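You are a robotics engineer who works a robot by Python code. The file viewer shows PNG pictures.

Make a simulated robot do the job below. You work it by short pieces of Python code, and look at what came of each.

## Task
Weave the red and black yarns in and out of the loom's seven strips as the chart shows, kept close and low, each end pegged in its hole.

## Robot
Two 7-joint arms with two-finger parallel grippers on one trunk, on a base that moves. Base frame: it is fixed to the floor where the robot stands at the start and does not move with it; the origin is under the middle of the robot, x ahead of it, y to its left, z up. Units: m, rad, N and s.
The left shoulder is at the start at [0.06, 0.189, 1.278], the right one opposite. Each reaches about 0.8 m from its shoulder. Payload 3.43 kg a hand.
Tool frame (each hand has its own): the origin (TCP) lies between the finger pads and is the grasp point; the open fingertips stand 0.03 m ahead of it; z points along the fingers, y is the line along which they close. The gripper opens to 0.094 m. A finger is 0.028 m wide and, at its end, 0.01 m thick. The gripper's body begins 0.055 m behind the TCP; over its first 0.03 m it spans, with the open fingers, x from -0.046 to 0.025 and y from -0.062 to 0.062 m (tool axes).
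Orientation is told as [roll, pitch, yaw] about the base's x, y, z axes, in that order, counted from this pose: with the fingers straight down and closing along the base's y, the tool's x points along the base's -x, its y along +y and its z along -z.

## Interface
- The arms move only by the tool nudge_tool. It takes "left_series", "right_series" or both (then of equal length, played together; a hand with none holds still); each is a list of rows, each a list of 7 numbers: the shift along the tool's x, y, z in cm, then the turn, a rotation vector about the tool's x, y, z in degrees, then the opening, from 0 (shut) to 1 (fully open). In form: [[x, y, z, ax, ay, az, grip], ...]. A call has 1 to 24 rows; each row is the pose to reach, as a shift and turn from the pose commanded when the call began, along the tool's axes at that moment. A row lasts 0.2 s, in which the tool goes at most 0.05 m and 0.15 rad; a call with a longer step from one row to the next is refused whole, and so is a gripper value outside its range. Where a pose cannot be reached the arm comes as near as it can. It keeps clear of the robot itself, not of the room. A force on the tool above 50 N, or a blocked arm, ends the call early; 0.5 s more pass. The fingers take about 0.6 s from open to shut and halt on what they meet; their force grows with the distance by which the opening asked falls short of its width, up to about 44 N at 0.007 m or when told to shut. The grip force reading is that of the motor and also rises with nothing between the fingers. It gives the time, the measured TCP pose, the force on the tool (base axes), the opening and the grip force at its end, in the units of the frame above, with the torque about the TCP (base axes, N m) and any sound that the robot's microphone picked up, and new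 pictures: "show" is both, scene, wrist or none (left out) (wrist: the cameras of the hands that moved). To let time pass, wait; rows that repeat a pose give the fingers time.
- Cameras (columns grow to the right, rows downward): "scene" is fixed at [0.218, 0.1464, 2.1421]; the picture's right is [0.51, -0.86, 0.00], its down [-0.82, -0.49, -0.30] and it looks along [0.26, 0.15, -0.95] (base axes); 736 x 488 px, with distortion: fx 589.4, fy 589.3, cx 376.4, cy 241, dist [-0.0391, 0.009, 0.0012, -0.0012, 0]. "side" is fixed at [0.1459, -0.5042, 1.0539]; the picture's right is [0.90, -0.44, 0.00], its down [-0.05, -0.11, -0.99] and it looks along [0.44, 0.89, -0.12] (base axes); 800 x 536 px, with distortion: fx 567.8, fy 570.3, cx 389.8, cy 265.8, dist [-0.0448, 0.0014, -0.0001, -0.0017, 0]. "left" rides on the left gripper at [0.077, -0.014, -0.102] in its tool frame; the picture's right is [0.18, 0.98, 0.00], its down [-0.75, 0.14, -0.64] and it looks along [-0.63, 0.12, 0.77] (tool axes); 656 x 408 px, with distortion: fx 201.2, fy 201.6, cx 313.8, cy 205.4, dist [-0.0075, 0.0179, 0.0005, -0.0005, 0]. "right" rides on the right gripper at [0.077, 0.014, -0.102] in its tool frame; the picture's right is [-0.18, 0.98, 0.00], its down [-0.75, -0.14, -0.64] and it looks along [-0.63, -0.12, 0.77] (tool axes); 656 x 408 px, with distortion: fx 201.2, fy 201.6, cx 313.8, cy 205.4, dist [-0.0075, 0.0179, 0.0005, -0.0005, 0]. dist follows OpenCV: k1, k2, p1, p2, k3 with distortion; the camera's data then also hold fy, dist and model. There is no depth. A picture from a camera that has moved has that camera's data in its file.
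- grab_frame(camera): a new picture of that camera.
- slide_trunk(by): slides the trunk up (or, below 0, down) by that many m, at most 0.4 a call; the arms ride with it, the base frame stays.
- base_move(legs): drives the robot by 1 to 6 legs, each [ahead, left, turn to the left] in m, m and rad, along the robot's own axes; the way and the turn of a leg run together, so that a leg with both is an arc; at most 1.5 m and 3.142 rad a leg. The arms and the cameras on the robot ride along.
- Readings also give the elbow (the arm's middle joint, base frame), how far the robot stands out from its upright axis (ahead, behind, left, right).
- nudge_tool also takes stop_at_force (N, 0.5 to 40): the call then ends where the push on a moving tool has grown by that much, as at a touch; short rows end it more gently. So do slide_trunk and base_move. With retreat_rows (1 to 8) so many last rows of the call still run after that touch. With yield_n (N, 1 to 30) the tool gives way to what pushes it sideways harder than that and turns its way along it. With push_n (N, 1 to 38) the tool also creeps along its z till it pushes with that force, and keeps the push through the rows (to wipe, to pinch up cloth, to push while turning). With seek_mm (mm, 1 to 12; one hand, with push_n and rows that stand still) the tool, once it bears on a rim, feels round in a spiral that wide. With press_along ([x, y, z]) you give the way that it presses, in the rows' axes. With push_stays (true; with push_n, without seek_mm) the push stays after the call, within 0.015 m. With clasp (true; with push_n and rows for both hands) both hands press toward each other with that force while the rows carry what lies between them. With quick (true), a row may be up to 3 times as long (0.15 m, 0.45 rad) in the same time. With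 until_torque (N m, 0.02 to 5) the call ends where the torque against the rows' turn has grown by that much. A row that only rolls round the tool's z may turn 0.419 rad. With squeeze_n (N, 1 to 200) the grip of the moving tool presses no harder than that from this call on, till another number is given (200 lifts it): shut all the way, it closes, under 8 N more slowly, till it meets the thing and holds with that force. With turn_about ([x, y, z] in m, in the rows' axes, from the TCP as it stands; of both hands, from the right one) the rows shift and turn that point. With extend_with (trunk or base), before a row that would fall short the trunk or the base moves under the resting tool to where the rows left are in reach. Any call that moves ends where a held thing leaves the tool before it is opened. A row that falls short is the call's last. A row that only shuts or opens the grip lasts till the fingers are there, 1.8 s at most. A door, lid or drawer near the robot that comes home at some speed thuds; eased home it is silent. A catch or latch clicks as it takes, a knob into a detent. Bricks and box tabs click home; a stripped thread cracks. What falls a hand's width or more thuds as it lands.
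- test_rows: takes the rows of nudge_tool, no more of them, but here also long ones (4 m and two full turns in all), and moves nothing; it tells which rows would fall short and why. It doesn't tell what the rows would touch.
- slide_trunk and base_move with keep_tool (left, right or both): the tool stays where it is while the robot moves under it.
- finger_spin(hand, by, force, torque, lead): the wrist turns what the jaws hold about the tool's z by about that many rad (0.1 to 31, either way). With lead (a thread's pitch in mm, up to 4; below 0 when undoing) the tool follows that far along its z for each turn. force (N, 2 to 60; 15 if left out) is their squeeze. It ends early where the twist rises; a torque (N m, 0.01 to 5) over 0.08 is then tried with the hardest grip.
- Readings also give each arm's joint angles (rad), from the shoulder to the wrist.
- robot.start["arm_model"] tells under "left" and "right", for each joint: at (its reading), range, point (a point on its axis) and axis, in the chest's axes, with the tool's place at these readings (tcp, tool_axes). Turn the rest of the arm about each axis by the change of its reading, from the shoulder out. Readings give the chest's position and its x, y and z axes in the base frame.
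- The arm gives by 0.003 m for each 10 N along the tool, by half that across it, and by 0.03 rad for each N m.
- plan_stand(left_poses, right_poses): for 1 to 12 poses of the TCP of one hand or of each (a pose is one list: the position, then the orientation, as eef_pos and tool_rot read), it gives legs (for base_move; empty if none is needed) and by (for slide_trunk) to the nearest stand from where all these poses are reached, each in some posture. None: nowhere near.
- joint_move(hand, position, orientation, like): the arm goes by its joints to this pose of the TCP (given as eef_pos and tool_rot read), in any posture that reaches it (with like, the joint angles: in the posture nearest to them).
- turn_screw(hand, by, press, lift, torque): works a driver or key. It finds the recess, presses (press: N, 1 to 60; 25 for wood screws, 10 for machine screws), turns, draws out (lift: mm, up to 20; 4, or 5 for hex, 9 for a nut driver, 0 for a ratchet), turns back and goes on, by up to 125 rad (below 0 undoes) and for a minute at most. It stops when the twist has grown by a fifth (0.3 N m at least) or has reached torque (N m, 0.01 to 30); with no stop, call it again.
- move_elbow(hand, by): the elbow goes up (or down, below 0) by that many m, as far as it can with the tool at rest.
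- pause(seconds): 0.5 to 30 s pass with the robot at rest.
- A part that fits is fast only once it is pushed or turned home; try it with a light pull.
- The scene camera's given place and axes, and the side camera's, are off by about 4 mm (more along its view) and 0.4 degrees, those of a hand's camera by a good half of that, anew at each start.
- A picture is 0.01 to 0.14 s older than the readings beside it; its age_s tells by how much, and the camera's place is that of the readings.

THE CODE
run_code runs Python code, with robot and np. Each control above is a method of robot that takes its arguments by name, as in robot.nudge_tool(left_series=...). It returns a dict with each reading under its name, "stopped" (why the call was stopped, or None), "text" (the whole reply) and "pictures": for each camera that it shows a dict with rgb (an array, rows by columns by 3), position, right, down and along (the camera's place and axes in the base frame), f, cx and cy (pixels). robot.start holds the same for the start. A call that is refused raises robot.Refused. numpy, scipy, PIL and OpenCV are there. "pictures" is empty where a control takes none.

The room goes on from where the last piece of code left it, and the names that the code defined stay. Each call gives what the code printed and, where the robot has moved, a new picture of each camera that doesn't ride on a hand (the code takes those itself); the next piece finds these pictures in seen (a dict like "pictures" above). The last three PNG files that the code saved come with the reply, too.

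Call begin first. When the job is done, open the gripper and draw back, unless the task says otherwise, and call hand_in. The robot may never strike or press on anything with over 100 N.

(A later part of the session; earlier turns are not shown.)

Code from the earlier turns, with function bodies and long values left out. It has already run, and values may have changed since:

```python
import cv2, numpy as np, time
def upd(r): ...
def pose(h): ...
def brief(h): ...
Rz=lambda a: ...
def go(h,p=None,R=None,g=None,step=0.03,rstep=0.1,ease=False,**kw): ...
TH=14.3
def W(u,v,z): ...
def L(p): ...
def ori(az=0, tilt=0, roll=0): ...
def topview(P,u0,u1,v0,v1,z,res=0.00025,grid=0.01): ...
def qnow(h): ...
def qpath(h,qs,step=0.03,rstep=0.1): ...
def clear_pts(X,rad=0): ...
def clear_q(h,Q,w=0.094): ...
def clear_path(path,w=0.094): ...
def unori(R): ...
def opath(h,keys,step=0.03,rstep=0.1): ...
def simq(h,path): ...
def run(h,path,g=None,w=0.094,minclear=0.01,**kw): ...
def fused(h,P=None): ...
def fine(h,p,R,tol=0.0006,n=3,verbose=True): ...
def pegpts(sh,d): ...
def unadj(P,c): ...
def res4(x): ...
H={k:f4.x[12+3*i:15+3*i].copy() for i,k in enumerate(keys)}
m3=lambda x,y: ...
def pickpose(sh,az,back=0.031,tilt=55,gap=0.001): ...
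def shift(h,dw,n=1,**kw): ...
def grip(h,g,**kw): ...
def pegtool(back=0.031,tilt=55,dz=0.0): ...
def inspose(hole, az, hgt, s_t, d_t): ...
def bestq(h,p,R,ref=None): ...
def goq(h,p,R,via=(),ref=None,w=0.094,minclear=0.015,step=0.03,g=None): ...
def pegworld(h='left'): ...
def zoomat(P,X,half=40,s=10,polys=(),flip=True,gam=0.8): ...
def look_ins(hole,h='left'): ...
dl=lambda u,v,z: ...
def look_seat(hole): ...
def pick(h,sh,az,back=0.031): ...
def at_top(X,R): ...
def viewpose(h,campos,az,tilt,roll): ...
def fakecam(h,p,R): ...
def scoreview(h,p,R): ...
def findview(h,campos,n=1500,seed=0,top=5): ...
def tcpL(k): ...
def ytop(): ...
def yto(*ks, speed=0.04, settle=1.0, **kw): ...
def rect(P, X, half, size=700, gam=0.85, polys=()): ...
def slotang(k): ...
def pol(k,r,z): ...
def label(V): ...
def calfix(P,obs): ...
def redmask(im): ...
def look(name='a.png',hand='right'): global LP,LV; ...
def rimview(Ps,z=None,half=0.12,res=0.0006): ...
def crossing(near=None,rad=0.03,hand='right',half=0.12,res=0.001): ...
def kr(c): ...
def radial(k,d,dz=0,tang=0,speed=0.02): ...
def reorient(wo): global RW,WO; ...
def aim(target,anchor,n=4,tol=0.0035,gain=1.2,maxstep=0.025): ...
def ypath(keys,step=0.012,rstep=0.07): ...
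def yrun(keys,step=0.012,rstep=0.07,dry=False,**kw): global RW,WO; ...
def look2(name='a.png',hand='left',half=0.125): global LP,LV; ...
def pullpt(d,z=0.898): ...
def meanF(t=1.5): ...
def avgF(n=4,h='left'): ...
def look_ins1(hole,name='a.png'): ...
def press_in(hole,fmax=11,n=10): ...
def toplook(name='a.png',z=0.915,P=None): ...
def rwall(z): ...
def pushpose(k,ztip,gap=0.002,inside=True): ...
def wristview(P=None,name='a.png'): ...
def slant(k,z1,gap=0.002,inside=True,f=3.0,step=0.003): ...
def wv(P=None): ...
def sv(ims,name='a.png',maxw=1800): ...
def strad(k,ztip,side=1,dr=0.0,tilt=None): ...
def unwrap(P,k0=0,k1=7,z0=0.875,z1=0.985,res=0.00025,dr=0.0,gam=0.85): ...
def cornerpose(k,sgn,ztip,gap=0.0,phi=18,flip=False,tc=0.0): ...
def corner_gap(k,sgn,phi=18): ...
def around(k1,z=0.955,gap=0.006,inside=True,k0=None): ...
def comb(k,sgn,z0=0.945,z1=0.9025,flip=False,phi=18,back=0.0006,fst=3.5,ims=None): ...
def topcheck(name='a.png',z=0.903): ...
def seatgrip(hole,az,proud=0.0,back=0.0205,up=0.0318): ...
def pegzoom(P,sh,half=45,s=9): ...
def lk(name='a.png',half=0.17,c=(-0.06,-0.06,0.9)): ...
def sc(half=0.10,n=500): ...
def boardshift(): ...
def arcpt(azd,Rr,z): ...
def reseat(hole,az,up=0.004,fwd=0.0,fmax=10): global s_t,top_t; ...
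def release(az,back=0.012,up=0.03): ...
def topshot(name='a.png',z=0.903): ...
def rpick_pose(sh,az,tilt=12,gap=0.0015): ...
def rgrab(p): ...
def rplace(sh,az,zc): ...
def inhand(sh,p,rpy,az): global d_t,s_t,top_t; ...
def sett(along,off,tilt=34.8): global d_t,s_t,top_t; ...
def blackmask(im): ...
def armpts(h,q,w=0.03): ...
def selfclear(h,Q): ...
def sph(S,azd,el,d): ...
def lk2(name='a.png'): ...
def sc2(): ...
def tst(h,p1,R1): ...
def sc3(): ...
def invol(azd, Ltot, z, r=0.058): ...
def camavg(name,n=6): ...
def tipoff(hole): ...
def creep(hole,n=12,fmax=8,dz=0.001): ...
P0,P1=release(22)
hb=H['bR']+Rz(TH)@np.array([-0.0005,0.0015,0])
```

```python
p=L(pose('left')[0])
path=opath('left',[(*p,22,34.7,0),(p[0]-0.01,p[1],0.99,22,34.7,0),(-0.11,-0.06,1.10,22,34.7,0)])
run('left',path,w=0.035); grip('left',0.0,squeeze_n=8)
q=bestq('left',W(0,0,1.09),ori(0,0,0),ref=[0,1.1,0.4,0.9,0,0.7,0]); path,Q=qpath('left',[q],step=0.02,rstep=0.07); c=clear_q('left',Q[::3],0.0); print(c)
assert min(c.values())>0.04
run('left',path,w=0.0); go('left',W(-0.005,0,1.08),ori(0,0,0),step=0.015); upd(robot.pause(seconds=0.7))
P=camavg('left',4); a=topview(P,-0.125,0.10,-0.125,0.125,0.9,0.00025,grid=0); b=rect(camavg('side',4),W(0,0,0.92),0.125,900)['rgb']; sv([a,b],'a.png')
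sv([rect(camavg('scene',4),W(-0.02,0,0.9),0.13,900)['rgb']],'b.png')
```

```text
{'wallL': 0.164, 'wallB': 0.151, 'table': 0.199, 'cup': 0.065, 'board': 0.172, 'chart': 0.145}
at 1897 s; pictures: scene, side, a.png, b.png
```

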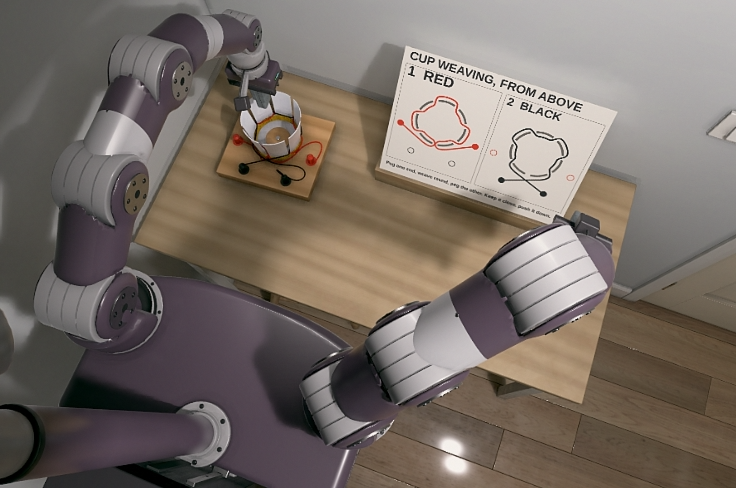

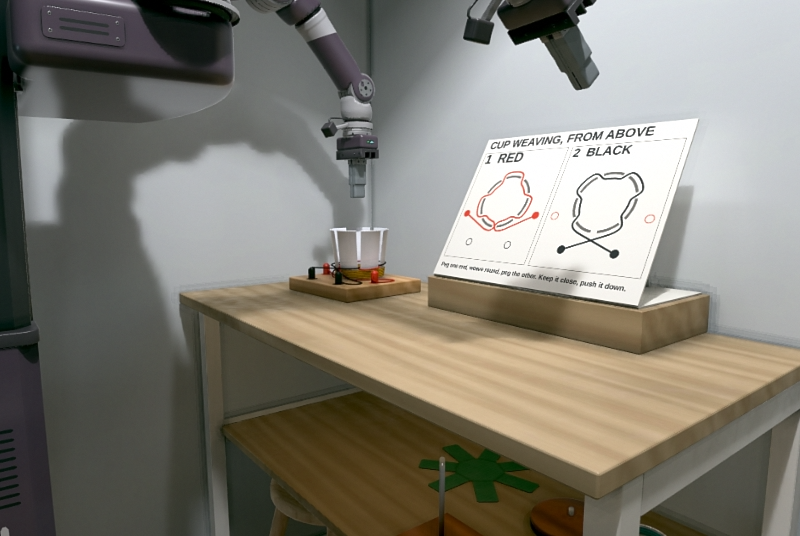

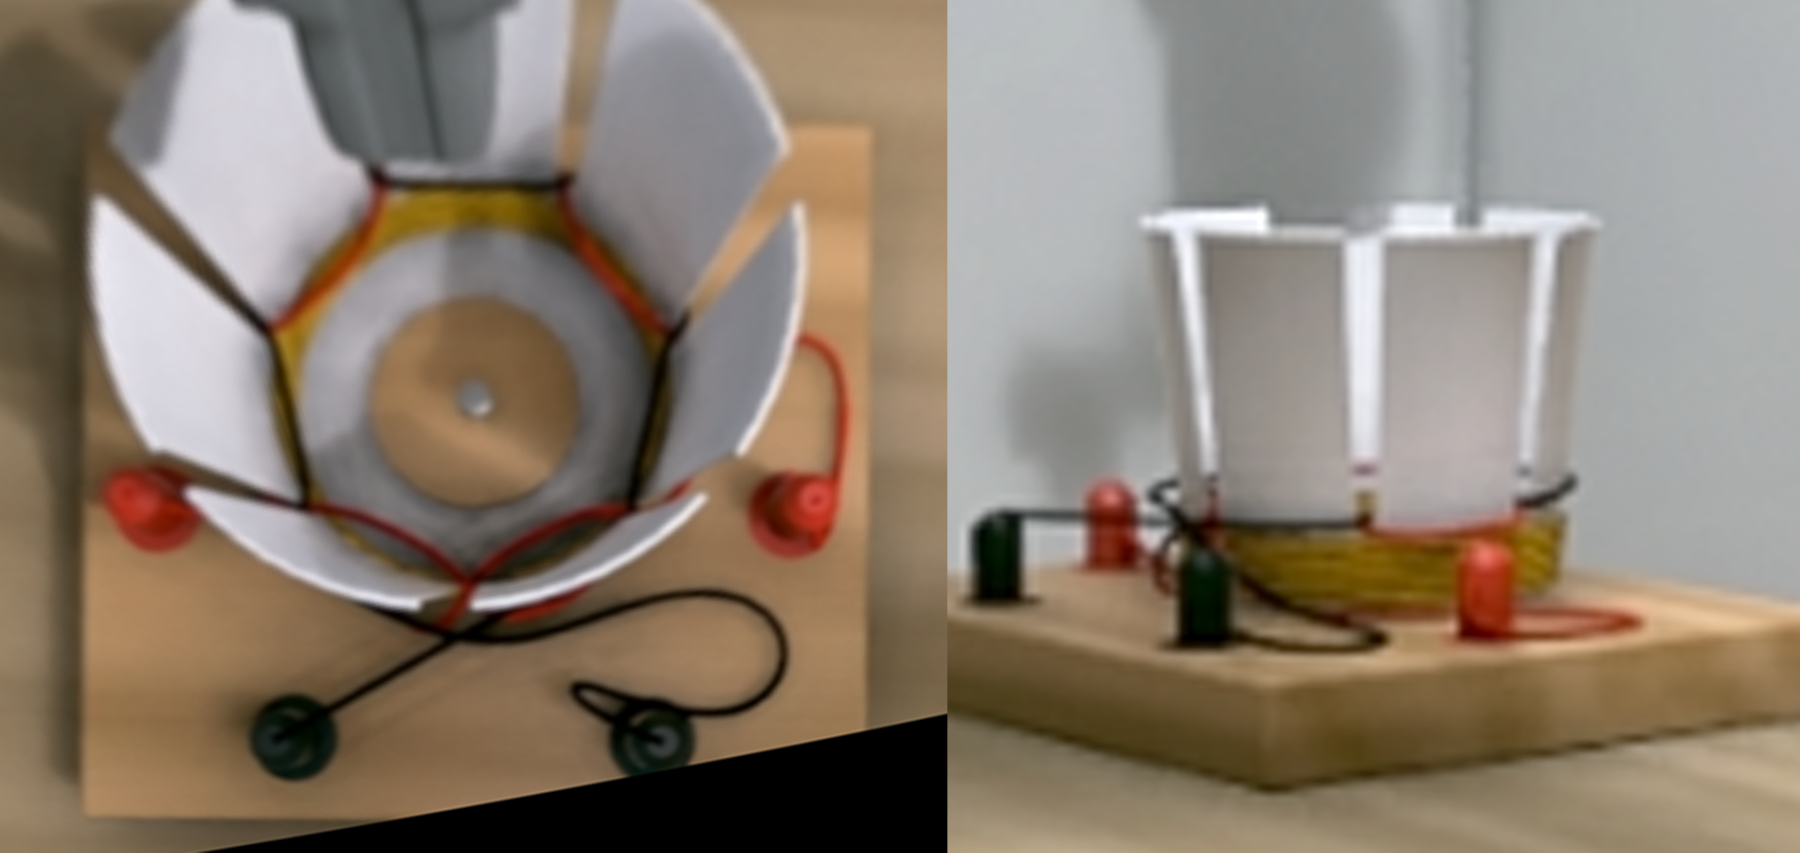

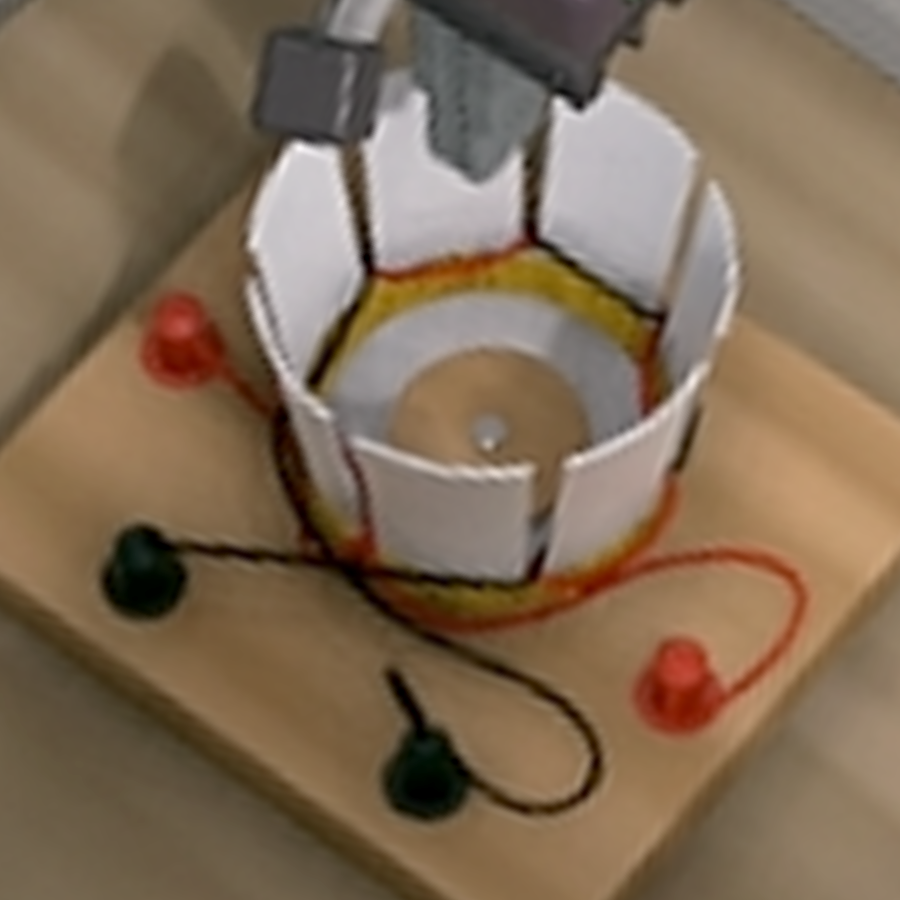

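```python
views=[]
def viewfrom(u,v,z,az_):
    p=L(pose('left')[0]); R=pose('left')[1]
    path=opath('left',[(*p,viewfrom.az,0,0),(u,v,z,az_,0,0)],step=0.02,rstep=0.1); Q=simq('left',path); c=clear_q('left',Q,0.0); print(len(path),len(Q),c,np.round(Q[-1],2))
    assert len(Q)==len(path) and min(c.values())>0.03
    run('left',path,w=0.0); viewfrom.az=az_; upd(robot.pause(seconds=0.7)); return camavg('left',3)
viewfrom.az=0
Pa=viewfrom(-0.02,0.055,1.06,-65); Pb=viewfrom(0.025,0.055,1.06,-120)
S=camavg('scene',3); ch=cv2.resize(S['rgb'][35:235,370:625],None,fx=3.5,fy=3.5,interpolation=cv2.INTER_CUBIC)
sv([rect(Pa,W(0,0.01,0.905),0.115,900)['rgb'],rect(Pb,W(0,0.01,0.905),0.115,900)['rgb']],'a.png')
sv([ch,rect(camavg('side',3),np.array([0.0,0,0])+W(0,0,0.92),0.12,100)['rgb'][:1,:1],cv2.resize(camavg('side',3)['rgb'][115:310,430:705],None,fx=3.3,fy=3.3,interpolation=cv2.INTER_CUBIC)],'b.png')
```

```text
12 12 {'wallL': 0.061, 'wallB': 0.144, 'table': 0.191, 'cup': 0.054, 'board': 0.164, 'chart': 0.203} [ 0.16  0.98  0.4   1.08  0.    0.68 -1.23]
11 11 {'wallL': 0.056, 'wallB': 0.103, 'table': 0.191, 'cup': 0.054, 'board': 0.164, 'chart': 0.242} [ 0.15  1.13  0.4   0.72  0.    0.89 -2.18]
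at 1904 s; pictures: scene, side, a.png, b.png
```

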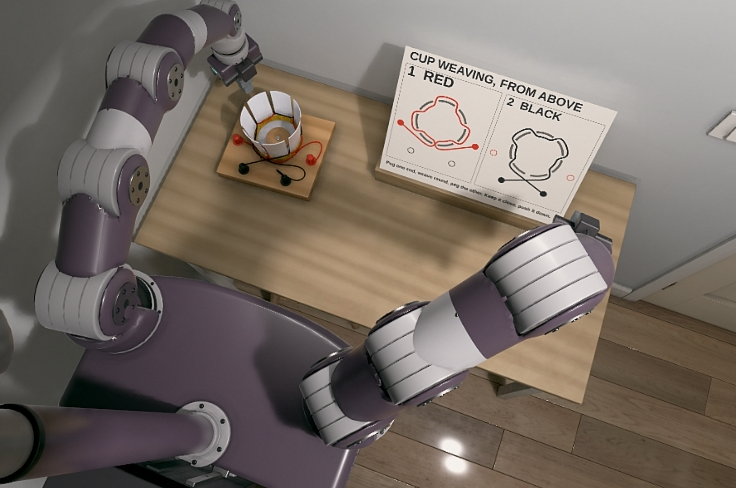

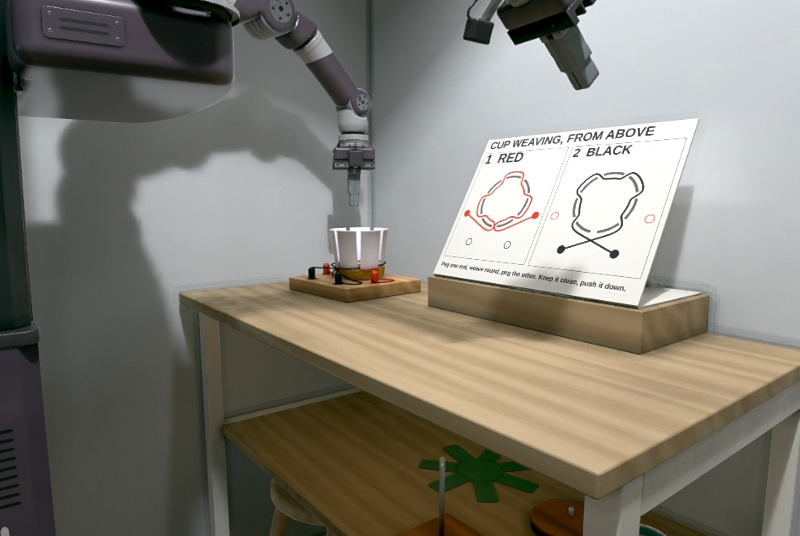

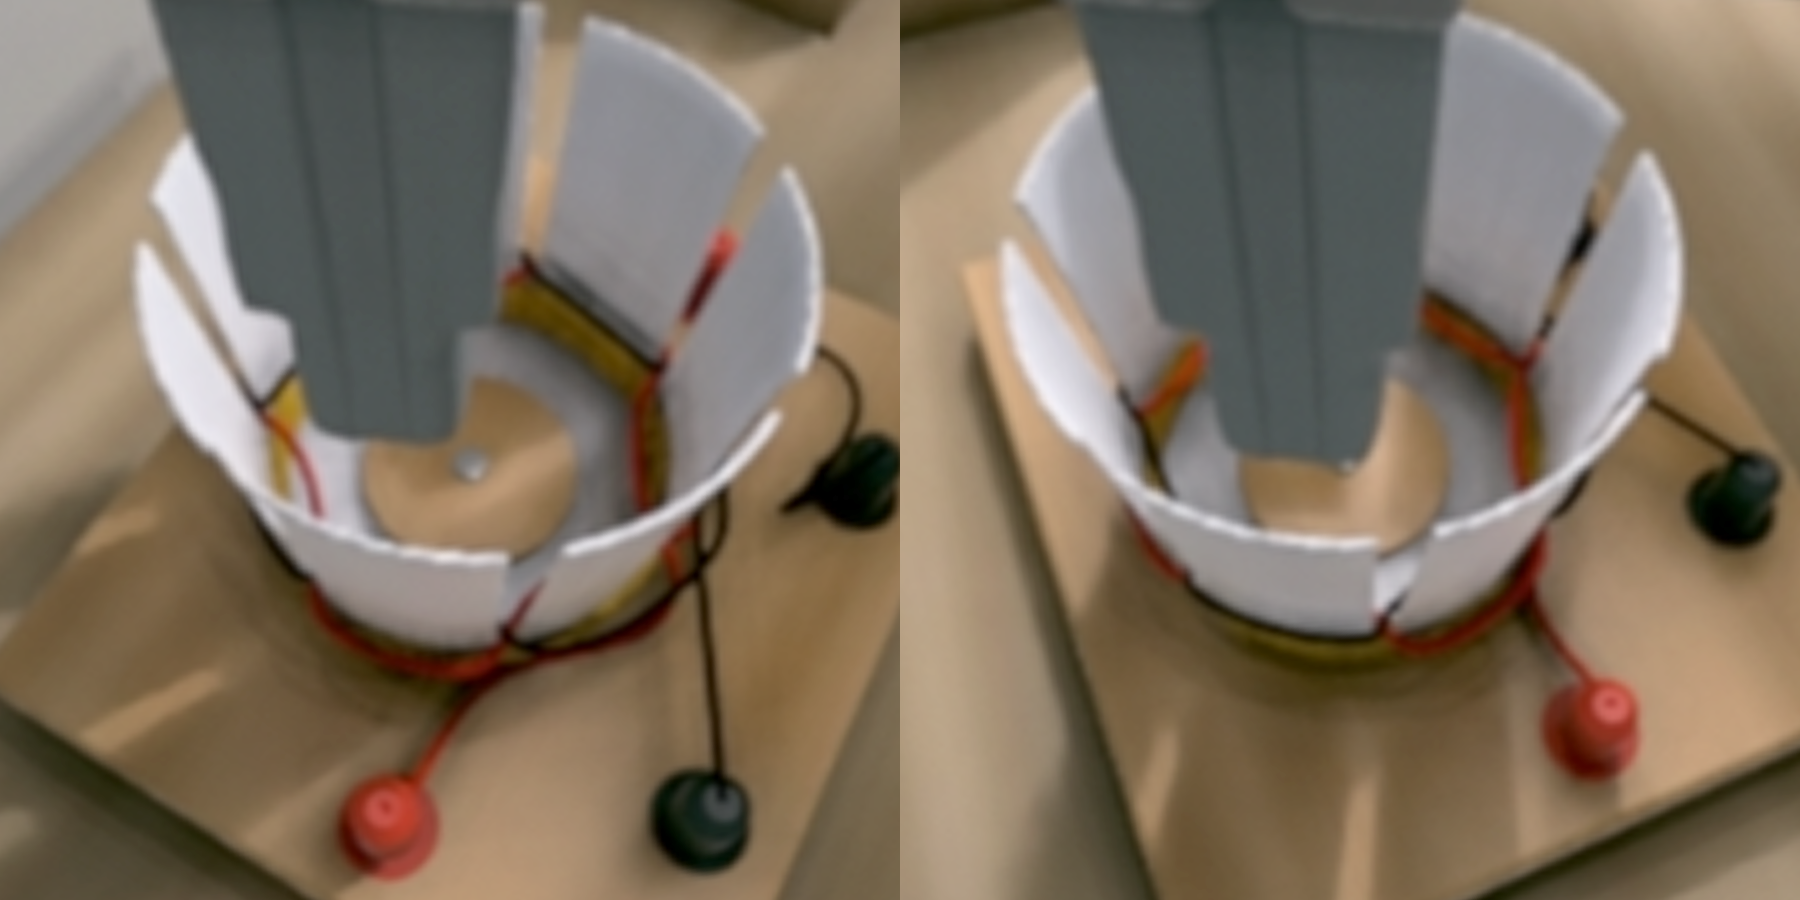

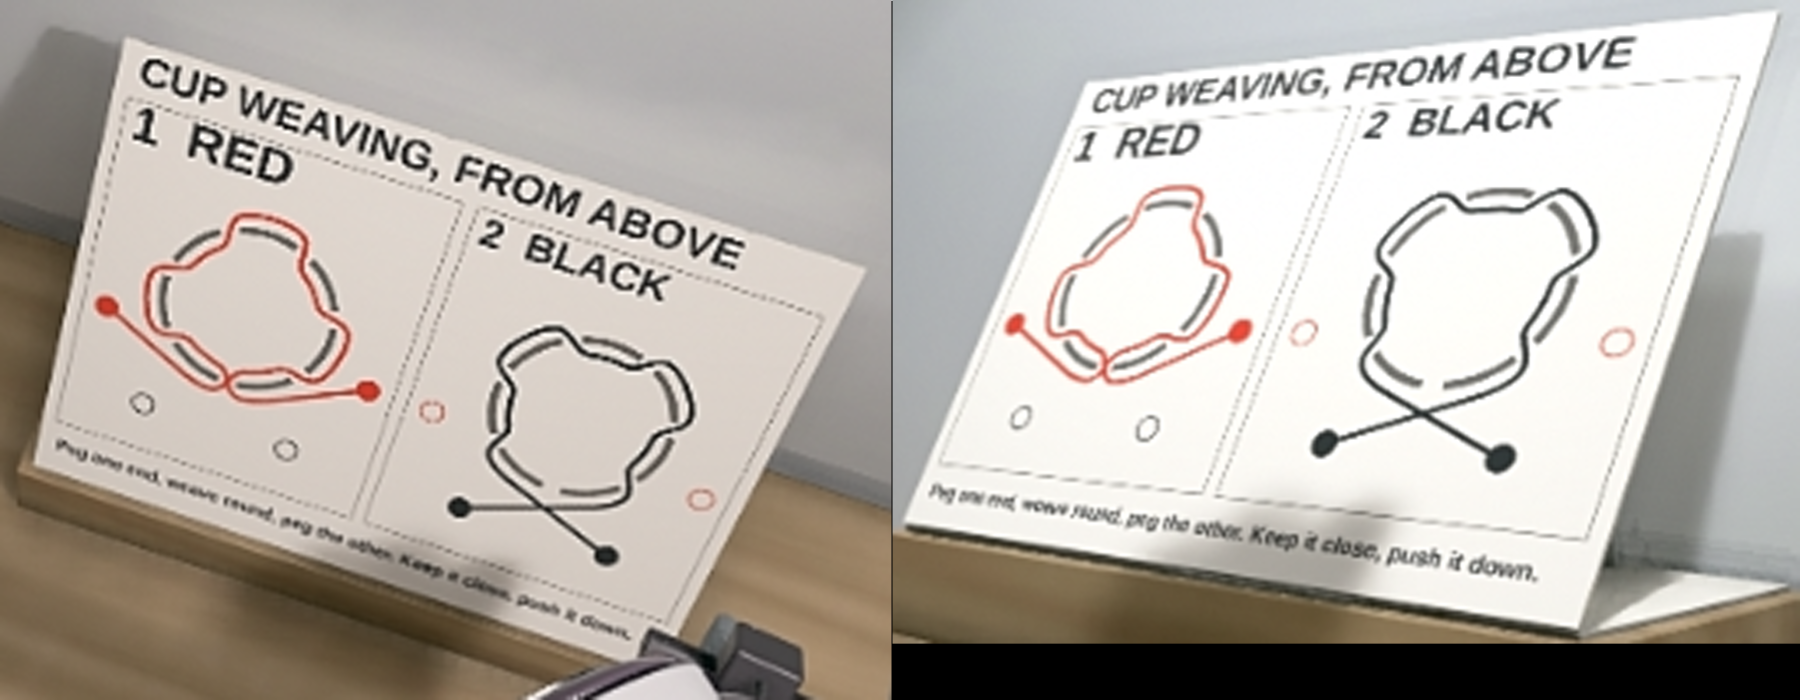

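```python
viewfrom(0.0,0.0,1.08,-40); viewfrom(0.0,0.0,1.08,40)
Pc=viewfrom(0.01,-0.055,1.06,95); Pd=viewfrom(0.05,-0.025,1.06,145)
sv([rect(Pc,W(0,-0.01,0.905),0.115,900)['rgb'],rect(Pd,W(0.01,0,0.905),0.115,900)['rgb']],'a.png')
PR=camavg('right',4); sv(cv2.resize(PR['rgb'][::-1,::-1],None,fx=2.5,fy=2.5,interpolation=cv2.INTER_CUBIC),'b.png')
S=camavg('scene',6); S2=camavg('side',6)
sv([cv2.resize(S['rgb'][120:170,405:470],None,fx=13,fy=13,interpolation=cv2.INTER_CUBIC),cv2.resize(S2['rgb'][200:250,462:527],None,fx=13,fy=13,interpolation=cv2.INTER_CUBIC)],'c.png')
```

```text
15 15 {'wallL': 0.058, 'wallB': 0.113, 'table': 0.194, 'cup': 0.057, 'board': 0.167, 'chart': 0.201} [ 0.05  0.98  0.4   0.98  0.    0.78 -0.68]
15 15 {'wallL': 0.142, 'wallB': 0.124, 'table': 0.21, 'cup': 0.073, 'board': 0.183, 'chart': 0.194} [0.05 0.98 0.4  0.98 0.   0.78 0.71]
11 11 {'wallL': 0.154, 'wallB': 0.12, 'table': 0.191, 'cup': 0.054, 'board': 0.164, 'chart': 0.11} [-0.06  1.08  0.4   0.84  0.    0.82  1.78]
10 10 {'wallL': 0.168, 'wallB': 0.042, 'table': 0.191, 'cup': 0.054, 'board': 0.164, 'chart': 0.113} [ 0.01  1.46 -0.18  0.92  0.    0.93  2.59]
at 1918 s; pictures: scene, side, a.png, b.png, c.png
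```

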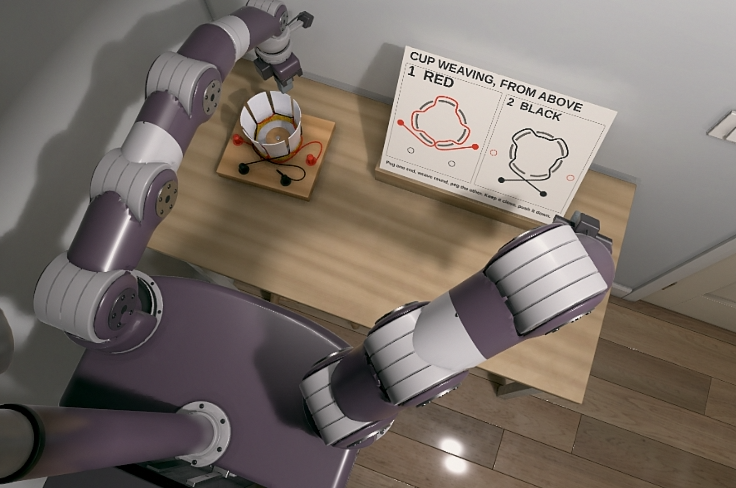

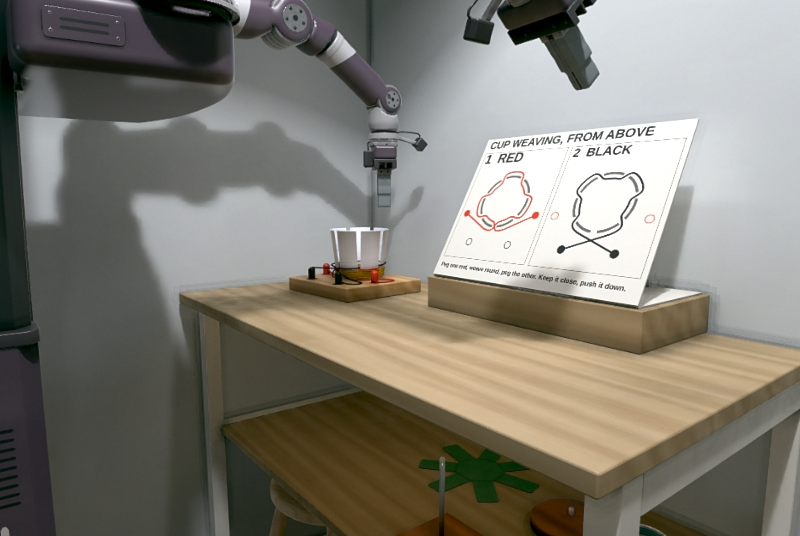

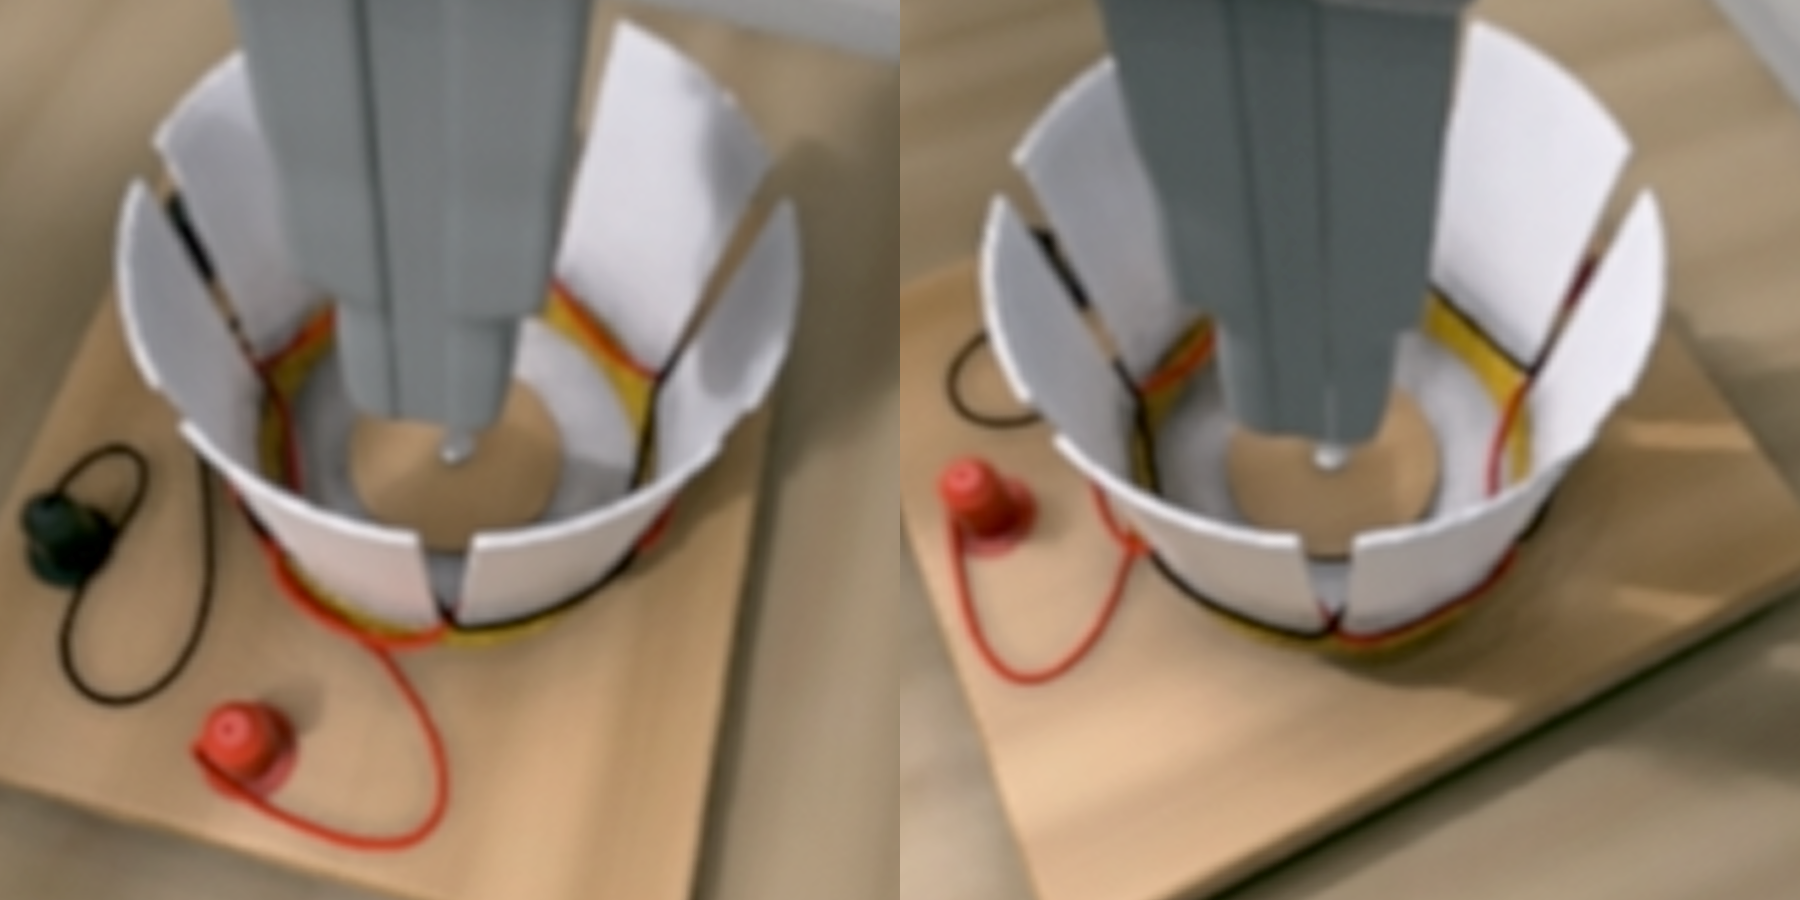

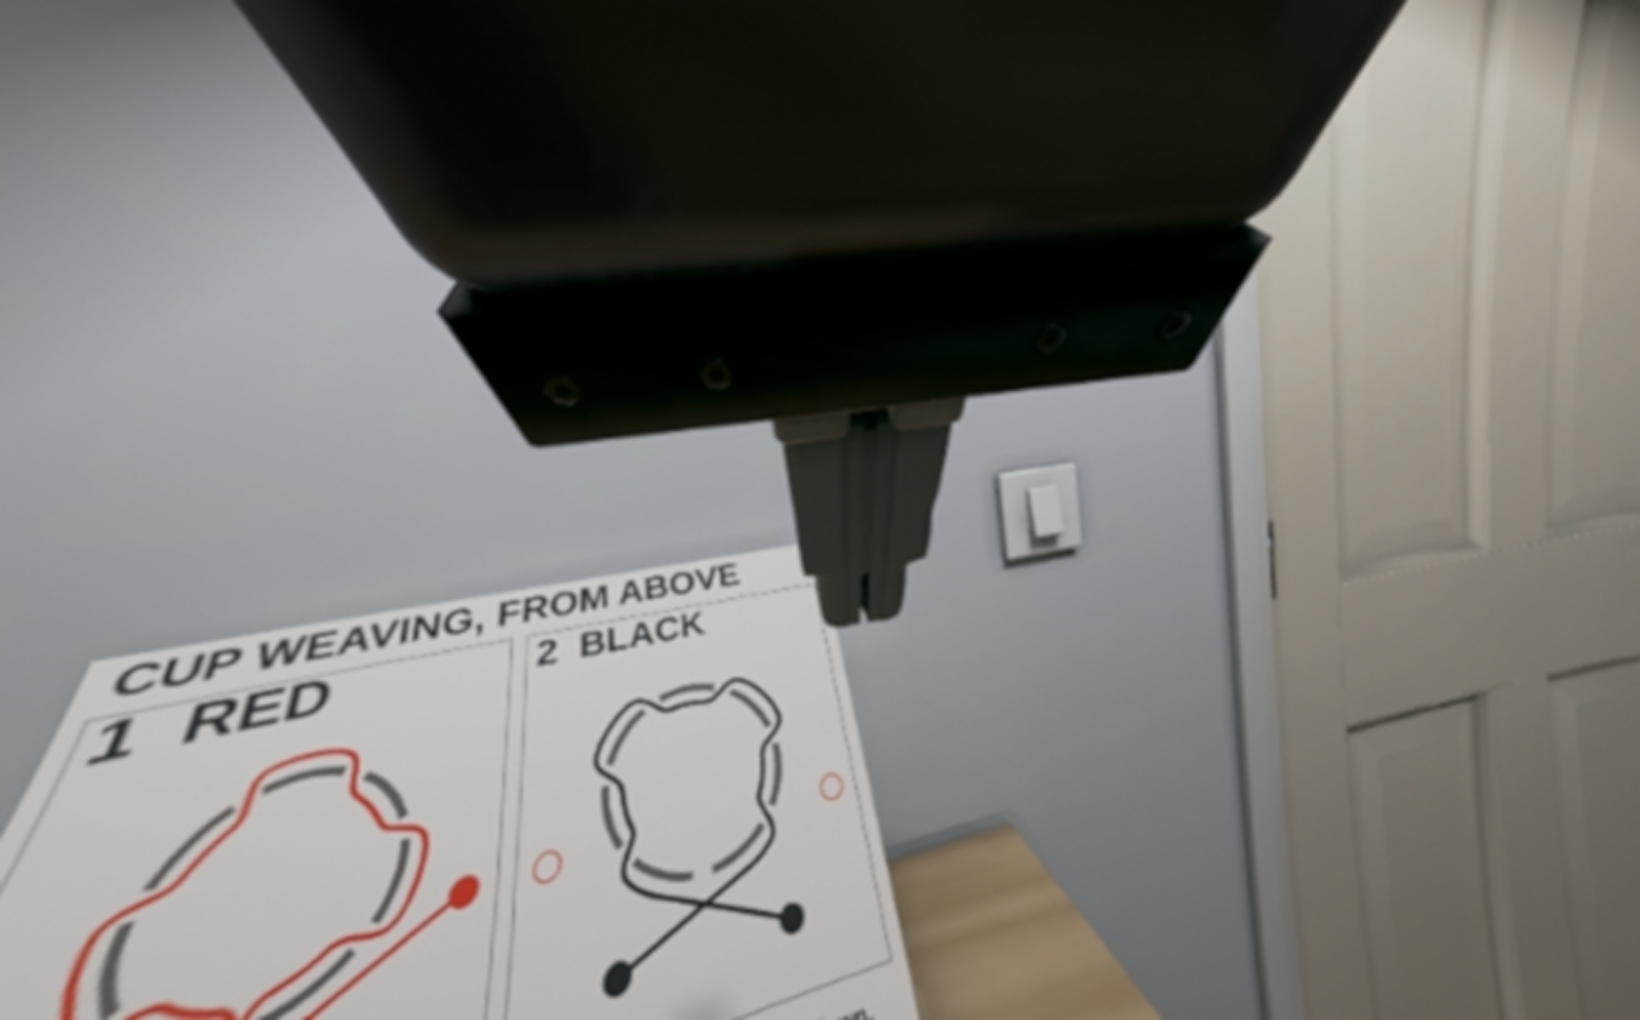

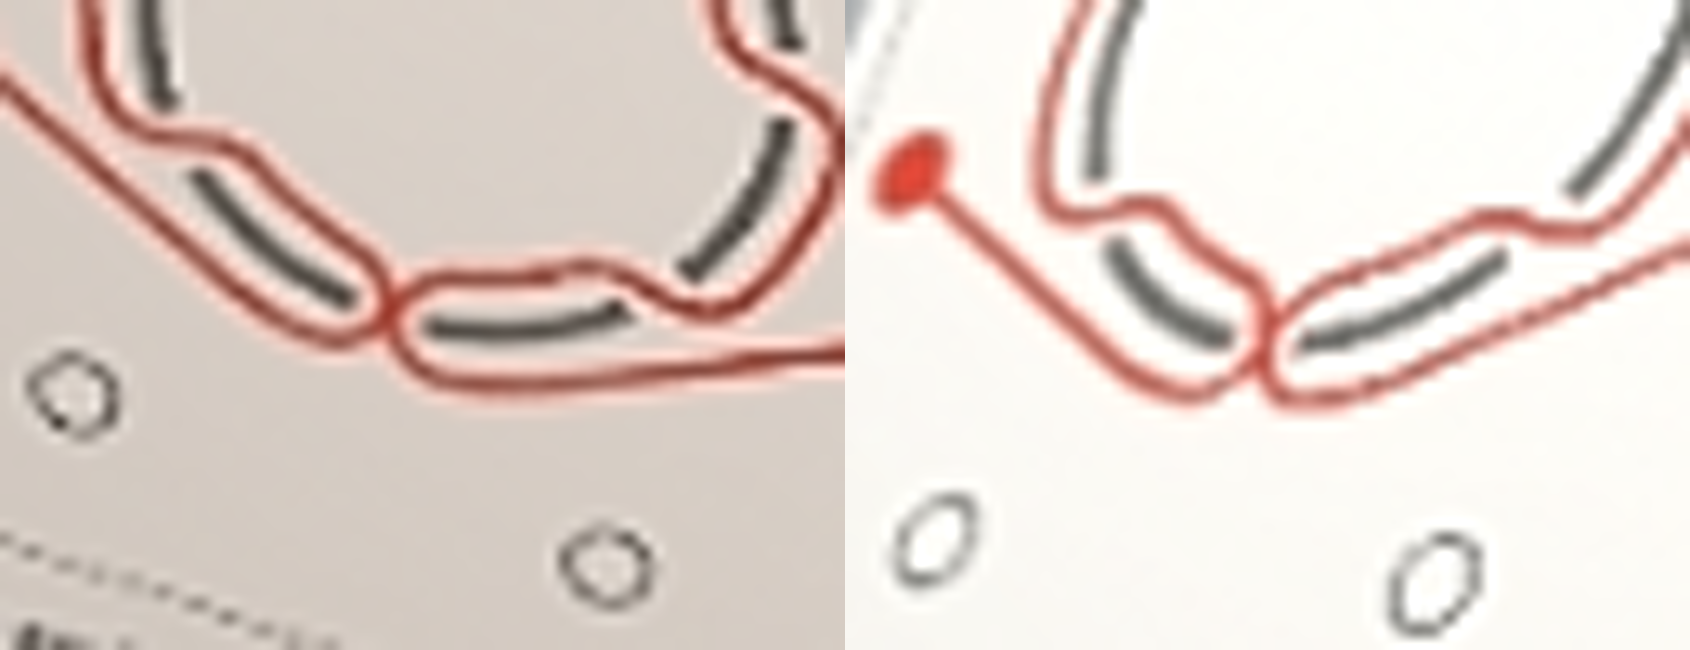

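```python
viewfrom(0.0,0.0,1.10,60); viewfrom(-0.01,0.0,1.11,0)
path=opath('left',[(*L(pose('left')[0]),0,0,0),(-0.04,0.0,1.15,0,0,0),(-0.15,0.06,1.17,0,0,0)],step=0.02); Q=simq('left',path); c=clear_q('left',Q,0.094); print(len(path),len(Q),c,np.round(Q[-1],2))
assert len(Q)==len(path) and min(c.values())>0.04
run('left',path)
grip('left',1.0,squeeze_n=200); grip('right',1.0,squeeze_n=200)
r=upd(robot.slide_trunk(by=0.04)); print(r['stopped'])
upd(robot.pause(seconds=2)); A=camavg('scene',3); upd(robot.pause(seconds=6)); B=camavg('scene',3); S=camavg('side',4)
brief('left'); brief('right')
sv([rect(A,W(-0.02,0,0.9),0.15,800)['rgb'],rect(B,W(-0.02,0,0.9),0.15,800)['rgb']],'a.png'); sv([rect(S,W(-0.02,0,0.91),0.135,1100)['rgb']],'b.png')
S0=robot.start['pictures']; print(S0.keys())
if 'scene' in S0: sv([cv2.resize(S0['scene']['rgb'][30:250,190:650],None,fx=1.9,fy=1.9),cv2.resize(B['rgb'][30:250,190:650],None,fx=1.9,fy=1.9)],'c.png')
```

```text
16 16 {'wallL': 0.155, 'wallB': 0.046, 'table': 0.193, 'cup': 0.056, 'board': 0.166, 'chart': 0.136} [0.05 0.93 0.4  1.   0.   0.81 1.06]
11 11 {'wallL': 0.146, 'wallB': 0.125, 'table': 0.233, 'cup': 0.096, 'board': 0.206, 'chart': 0.208} [0.05 0.88 0.4  1.08 0.   0.78 0.02]
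9 9 {'wallL': 0.106, 'wallB': 0.171, 'table': 0.256, 'cup': 0.118, 'board': 0.229, 'chart': 0.209} [ 0.21  0.42  0.4   1.83  0.    0.49 -0.15]
None
left t 1940.3 pos [0.4943 0.7061 1.2108] rot [-0.007  0.003  0.242] F [0.1, 0.6, 0.1] w 0.094 gf 0.1 q [0.209, 0.597, 0.059, 2.035, 0.017, 0.452, -0.164] stop None
right t 1940.3 pos [0.657  0.0237 1.2537] rot [ 0.    -0.782  0.078] F [0.6, -0.3, 1.0] w 0.0935 gf 0.2 q [0.759, 0.539, 0.185, 2.059, -1.0, -0.536, 0.433] stop None
dict_keys(['scene', 'right', 'left', 'side'])
at 1940 s; pictures: scene, side, a.png, b.png, c.png
```

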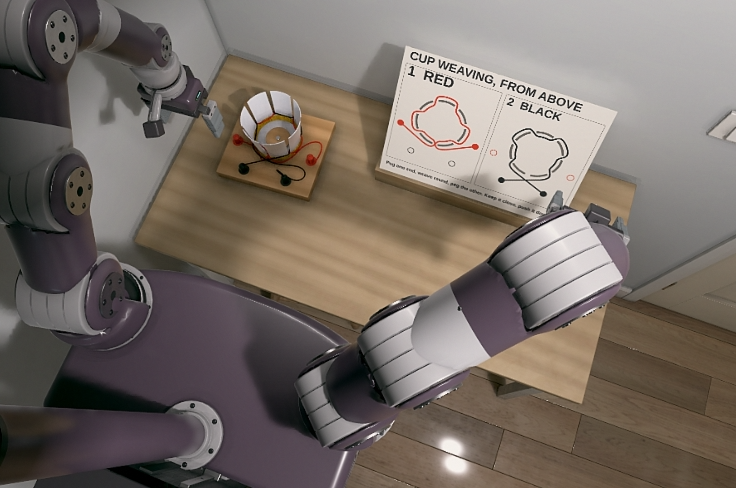

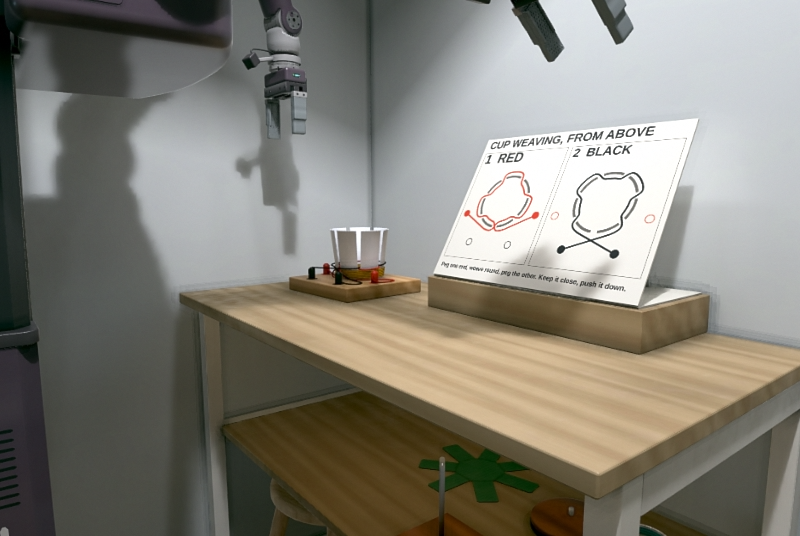

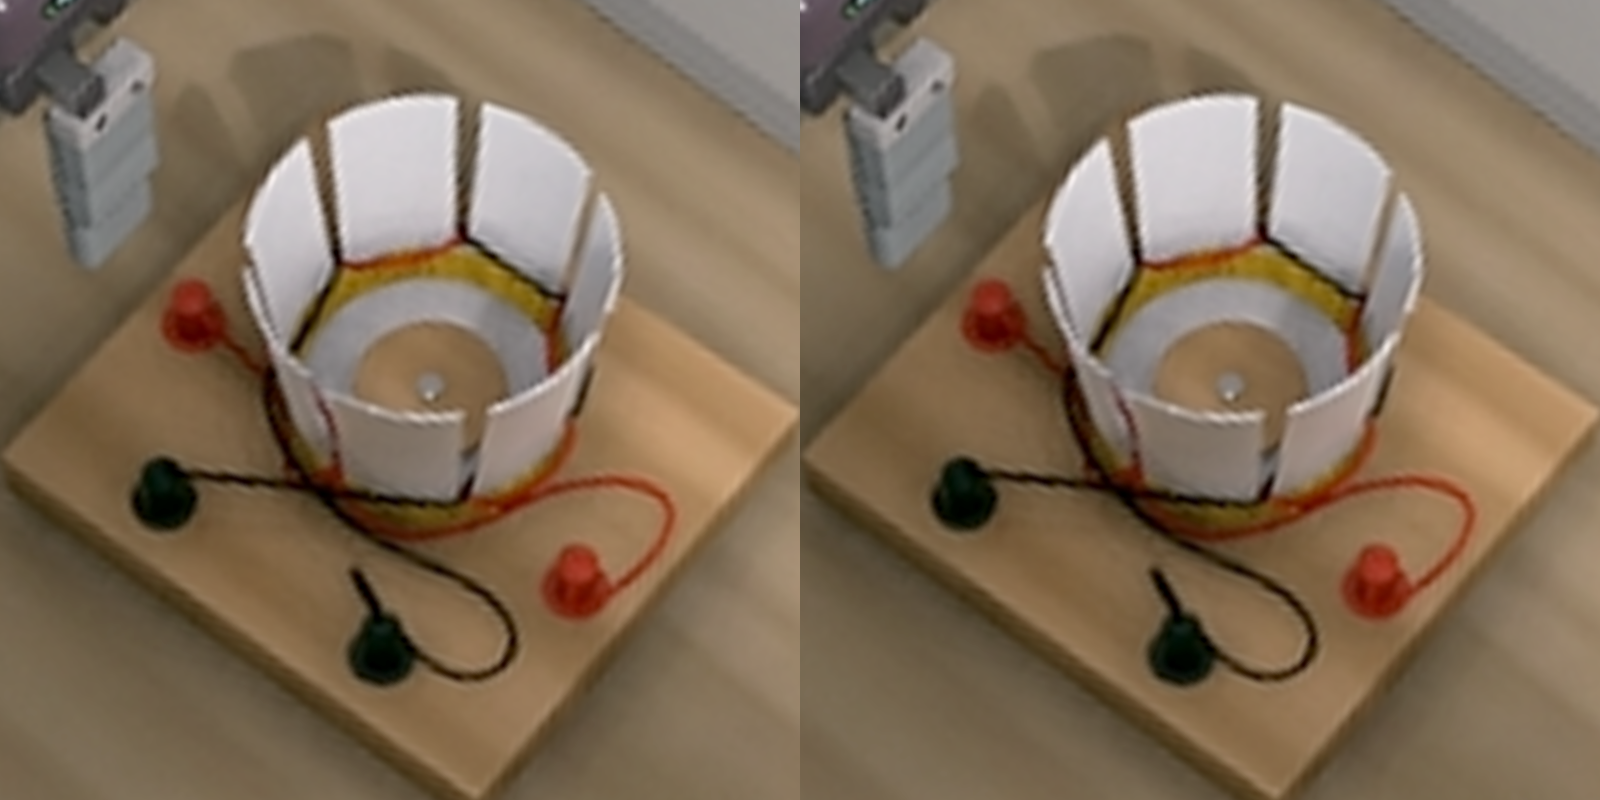

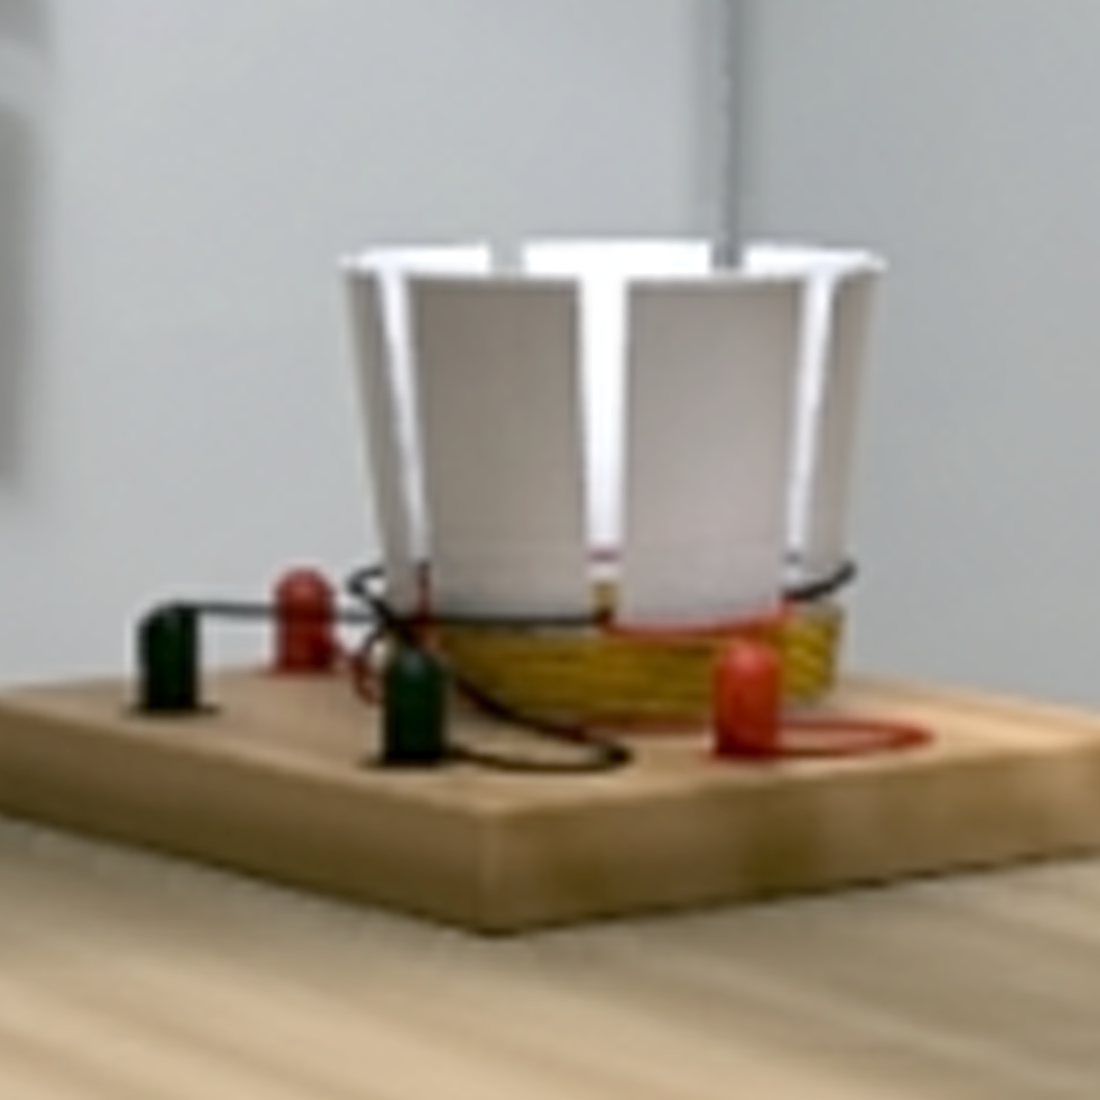

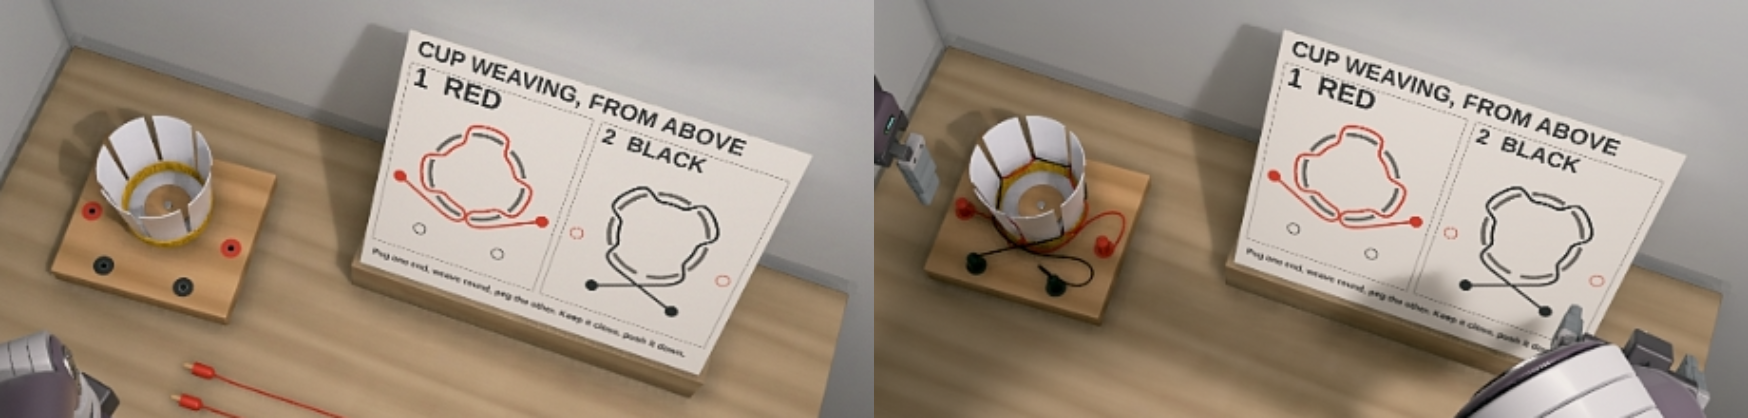

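Request:
hand_in()

```text
Handed in.
```

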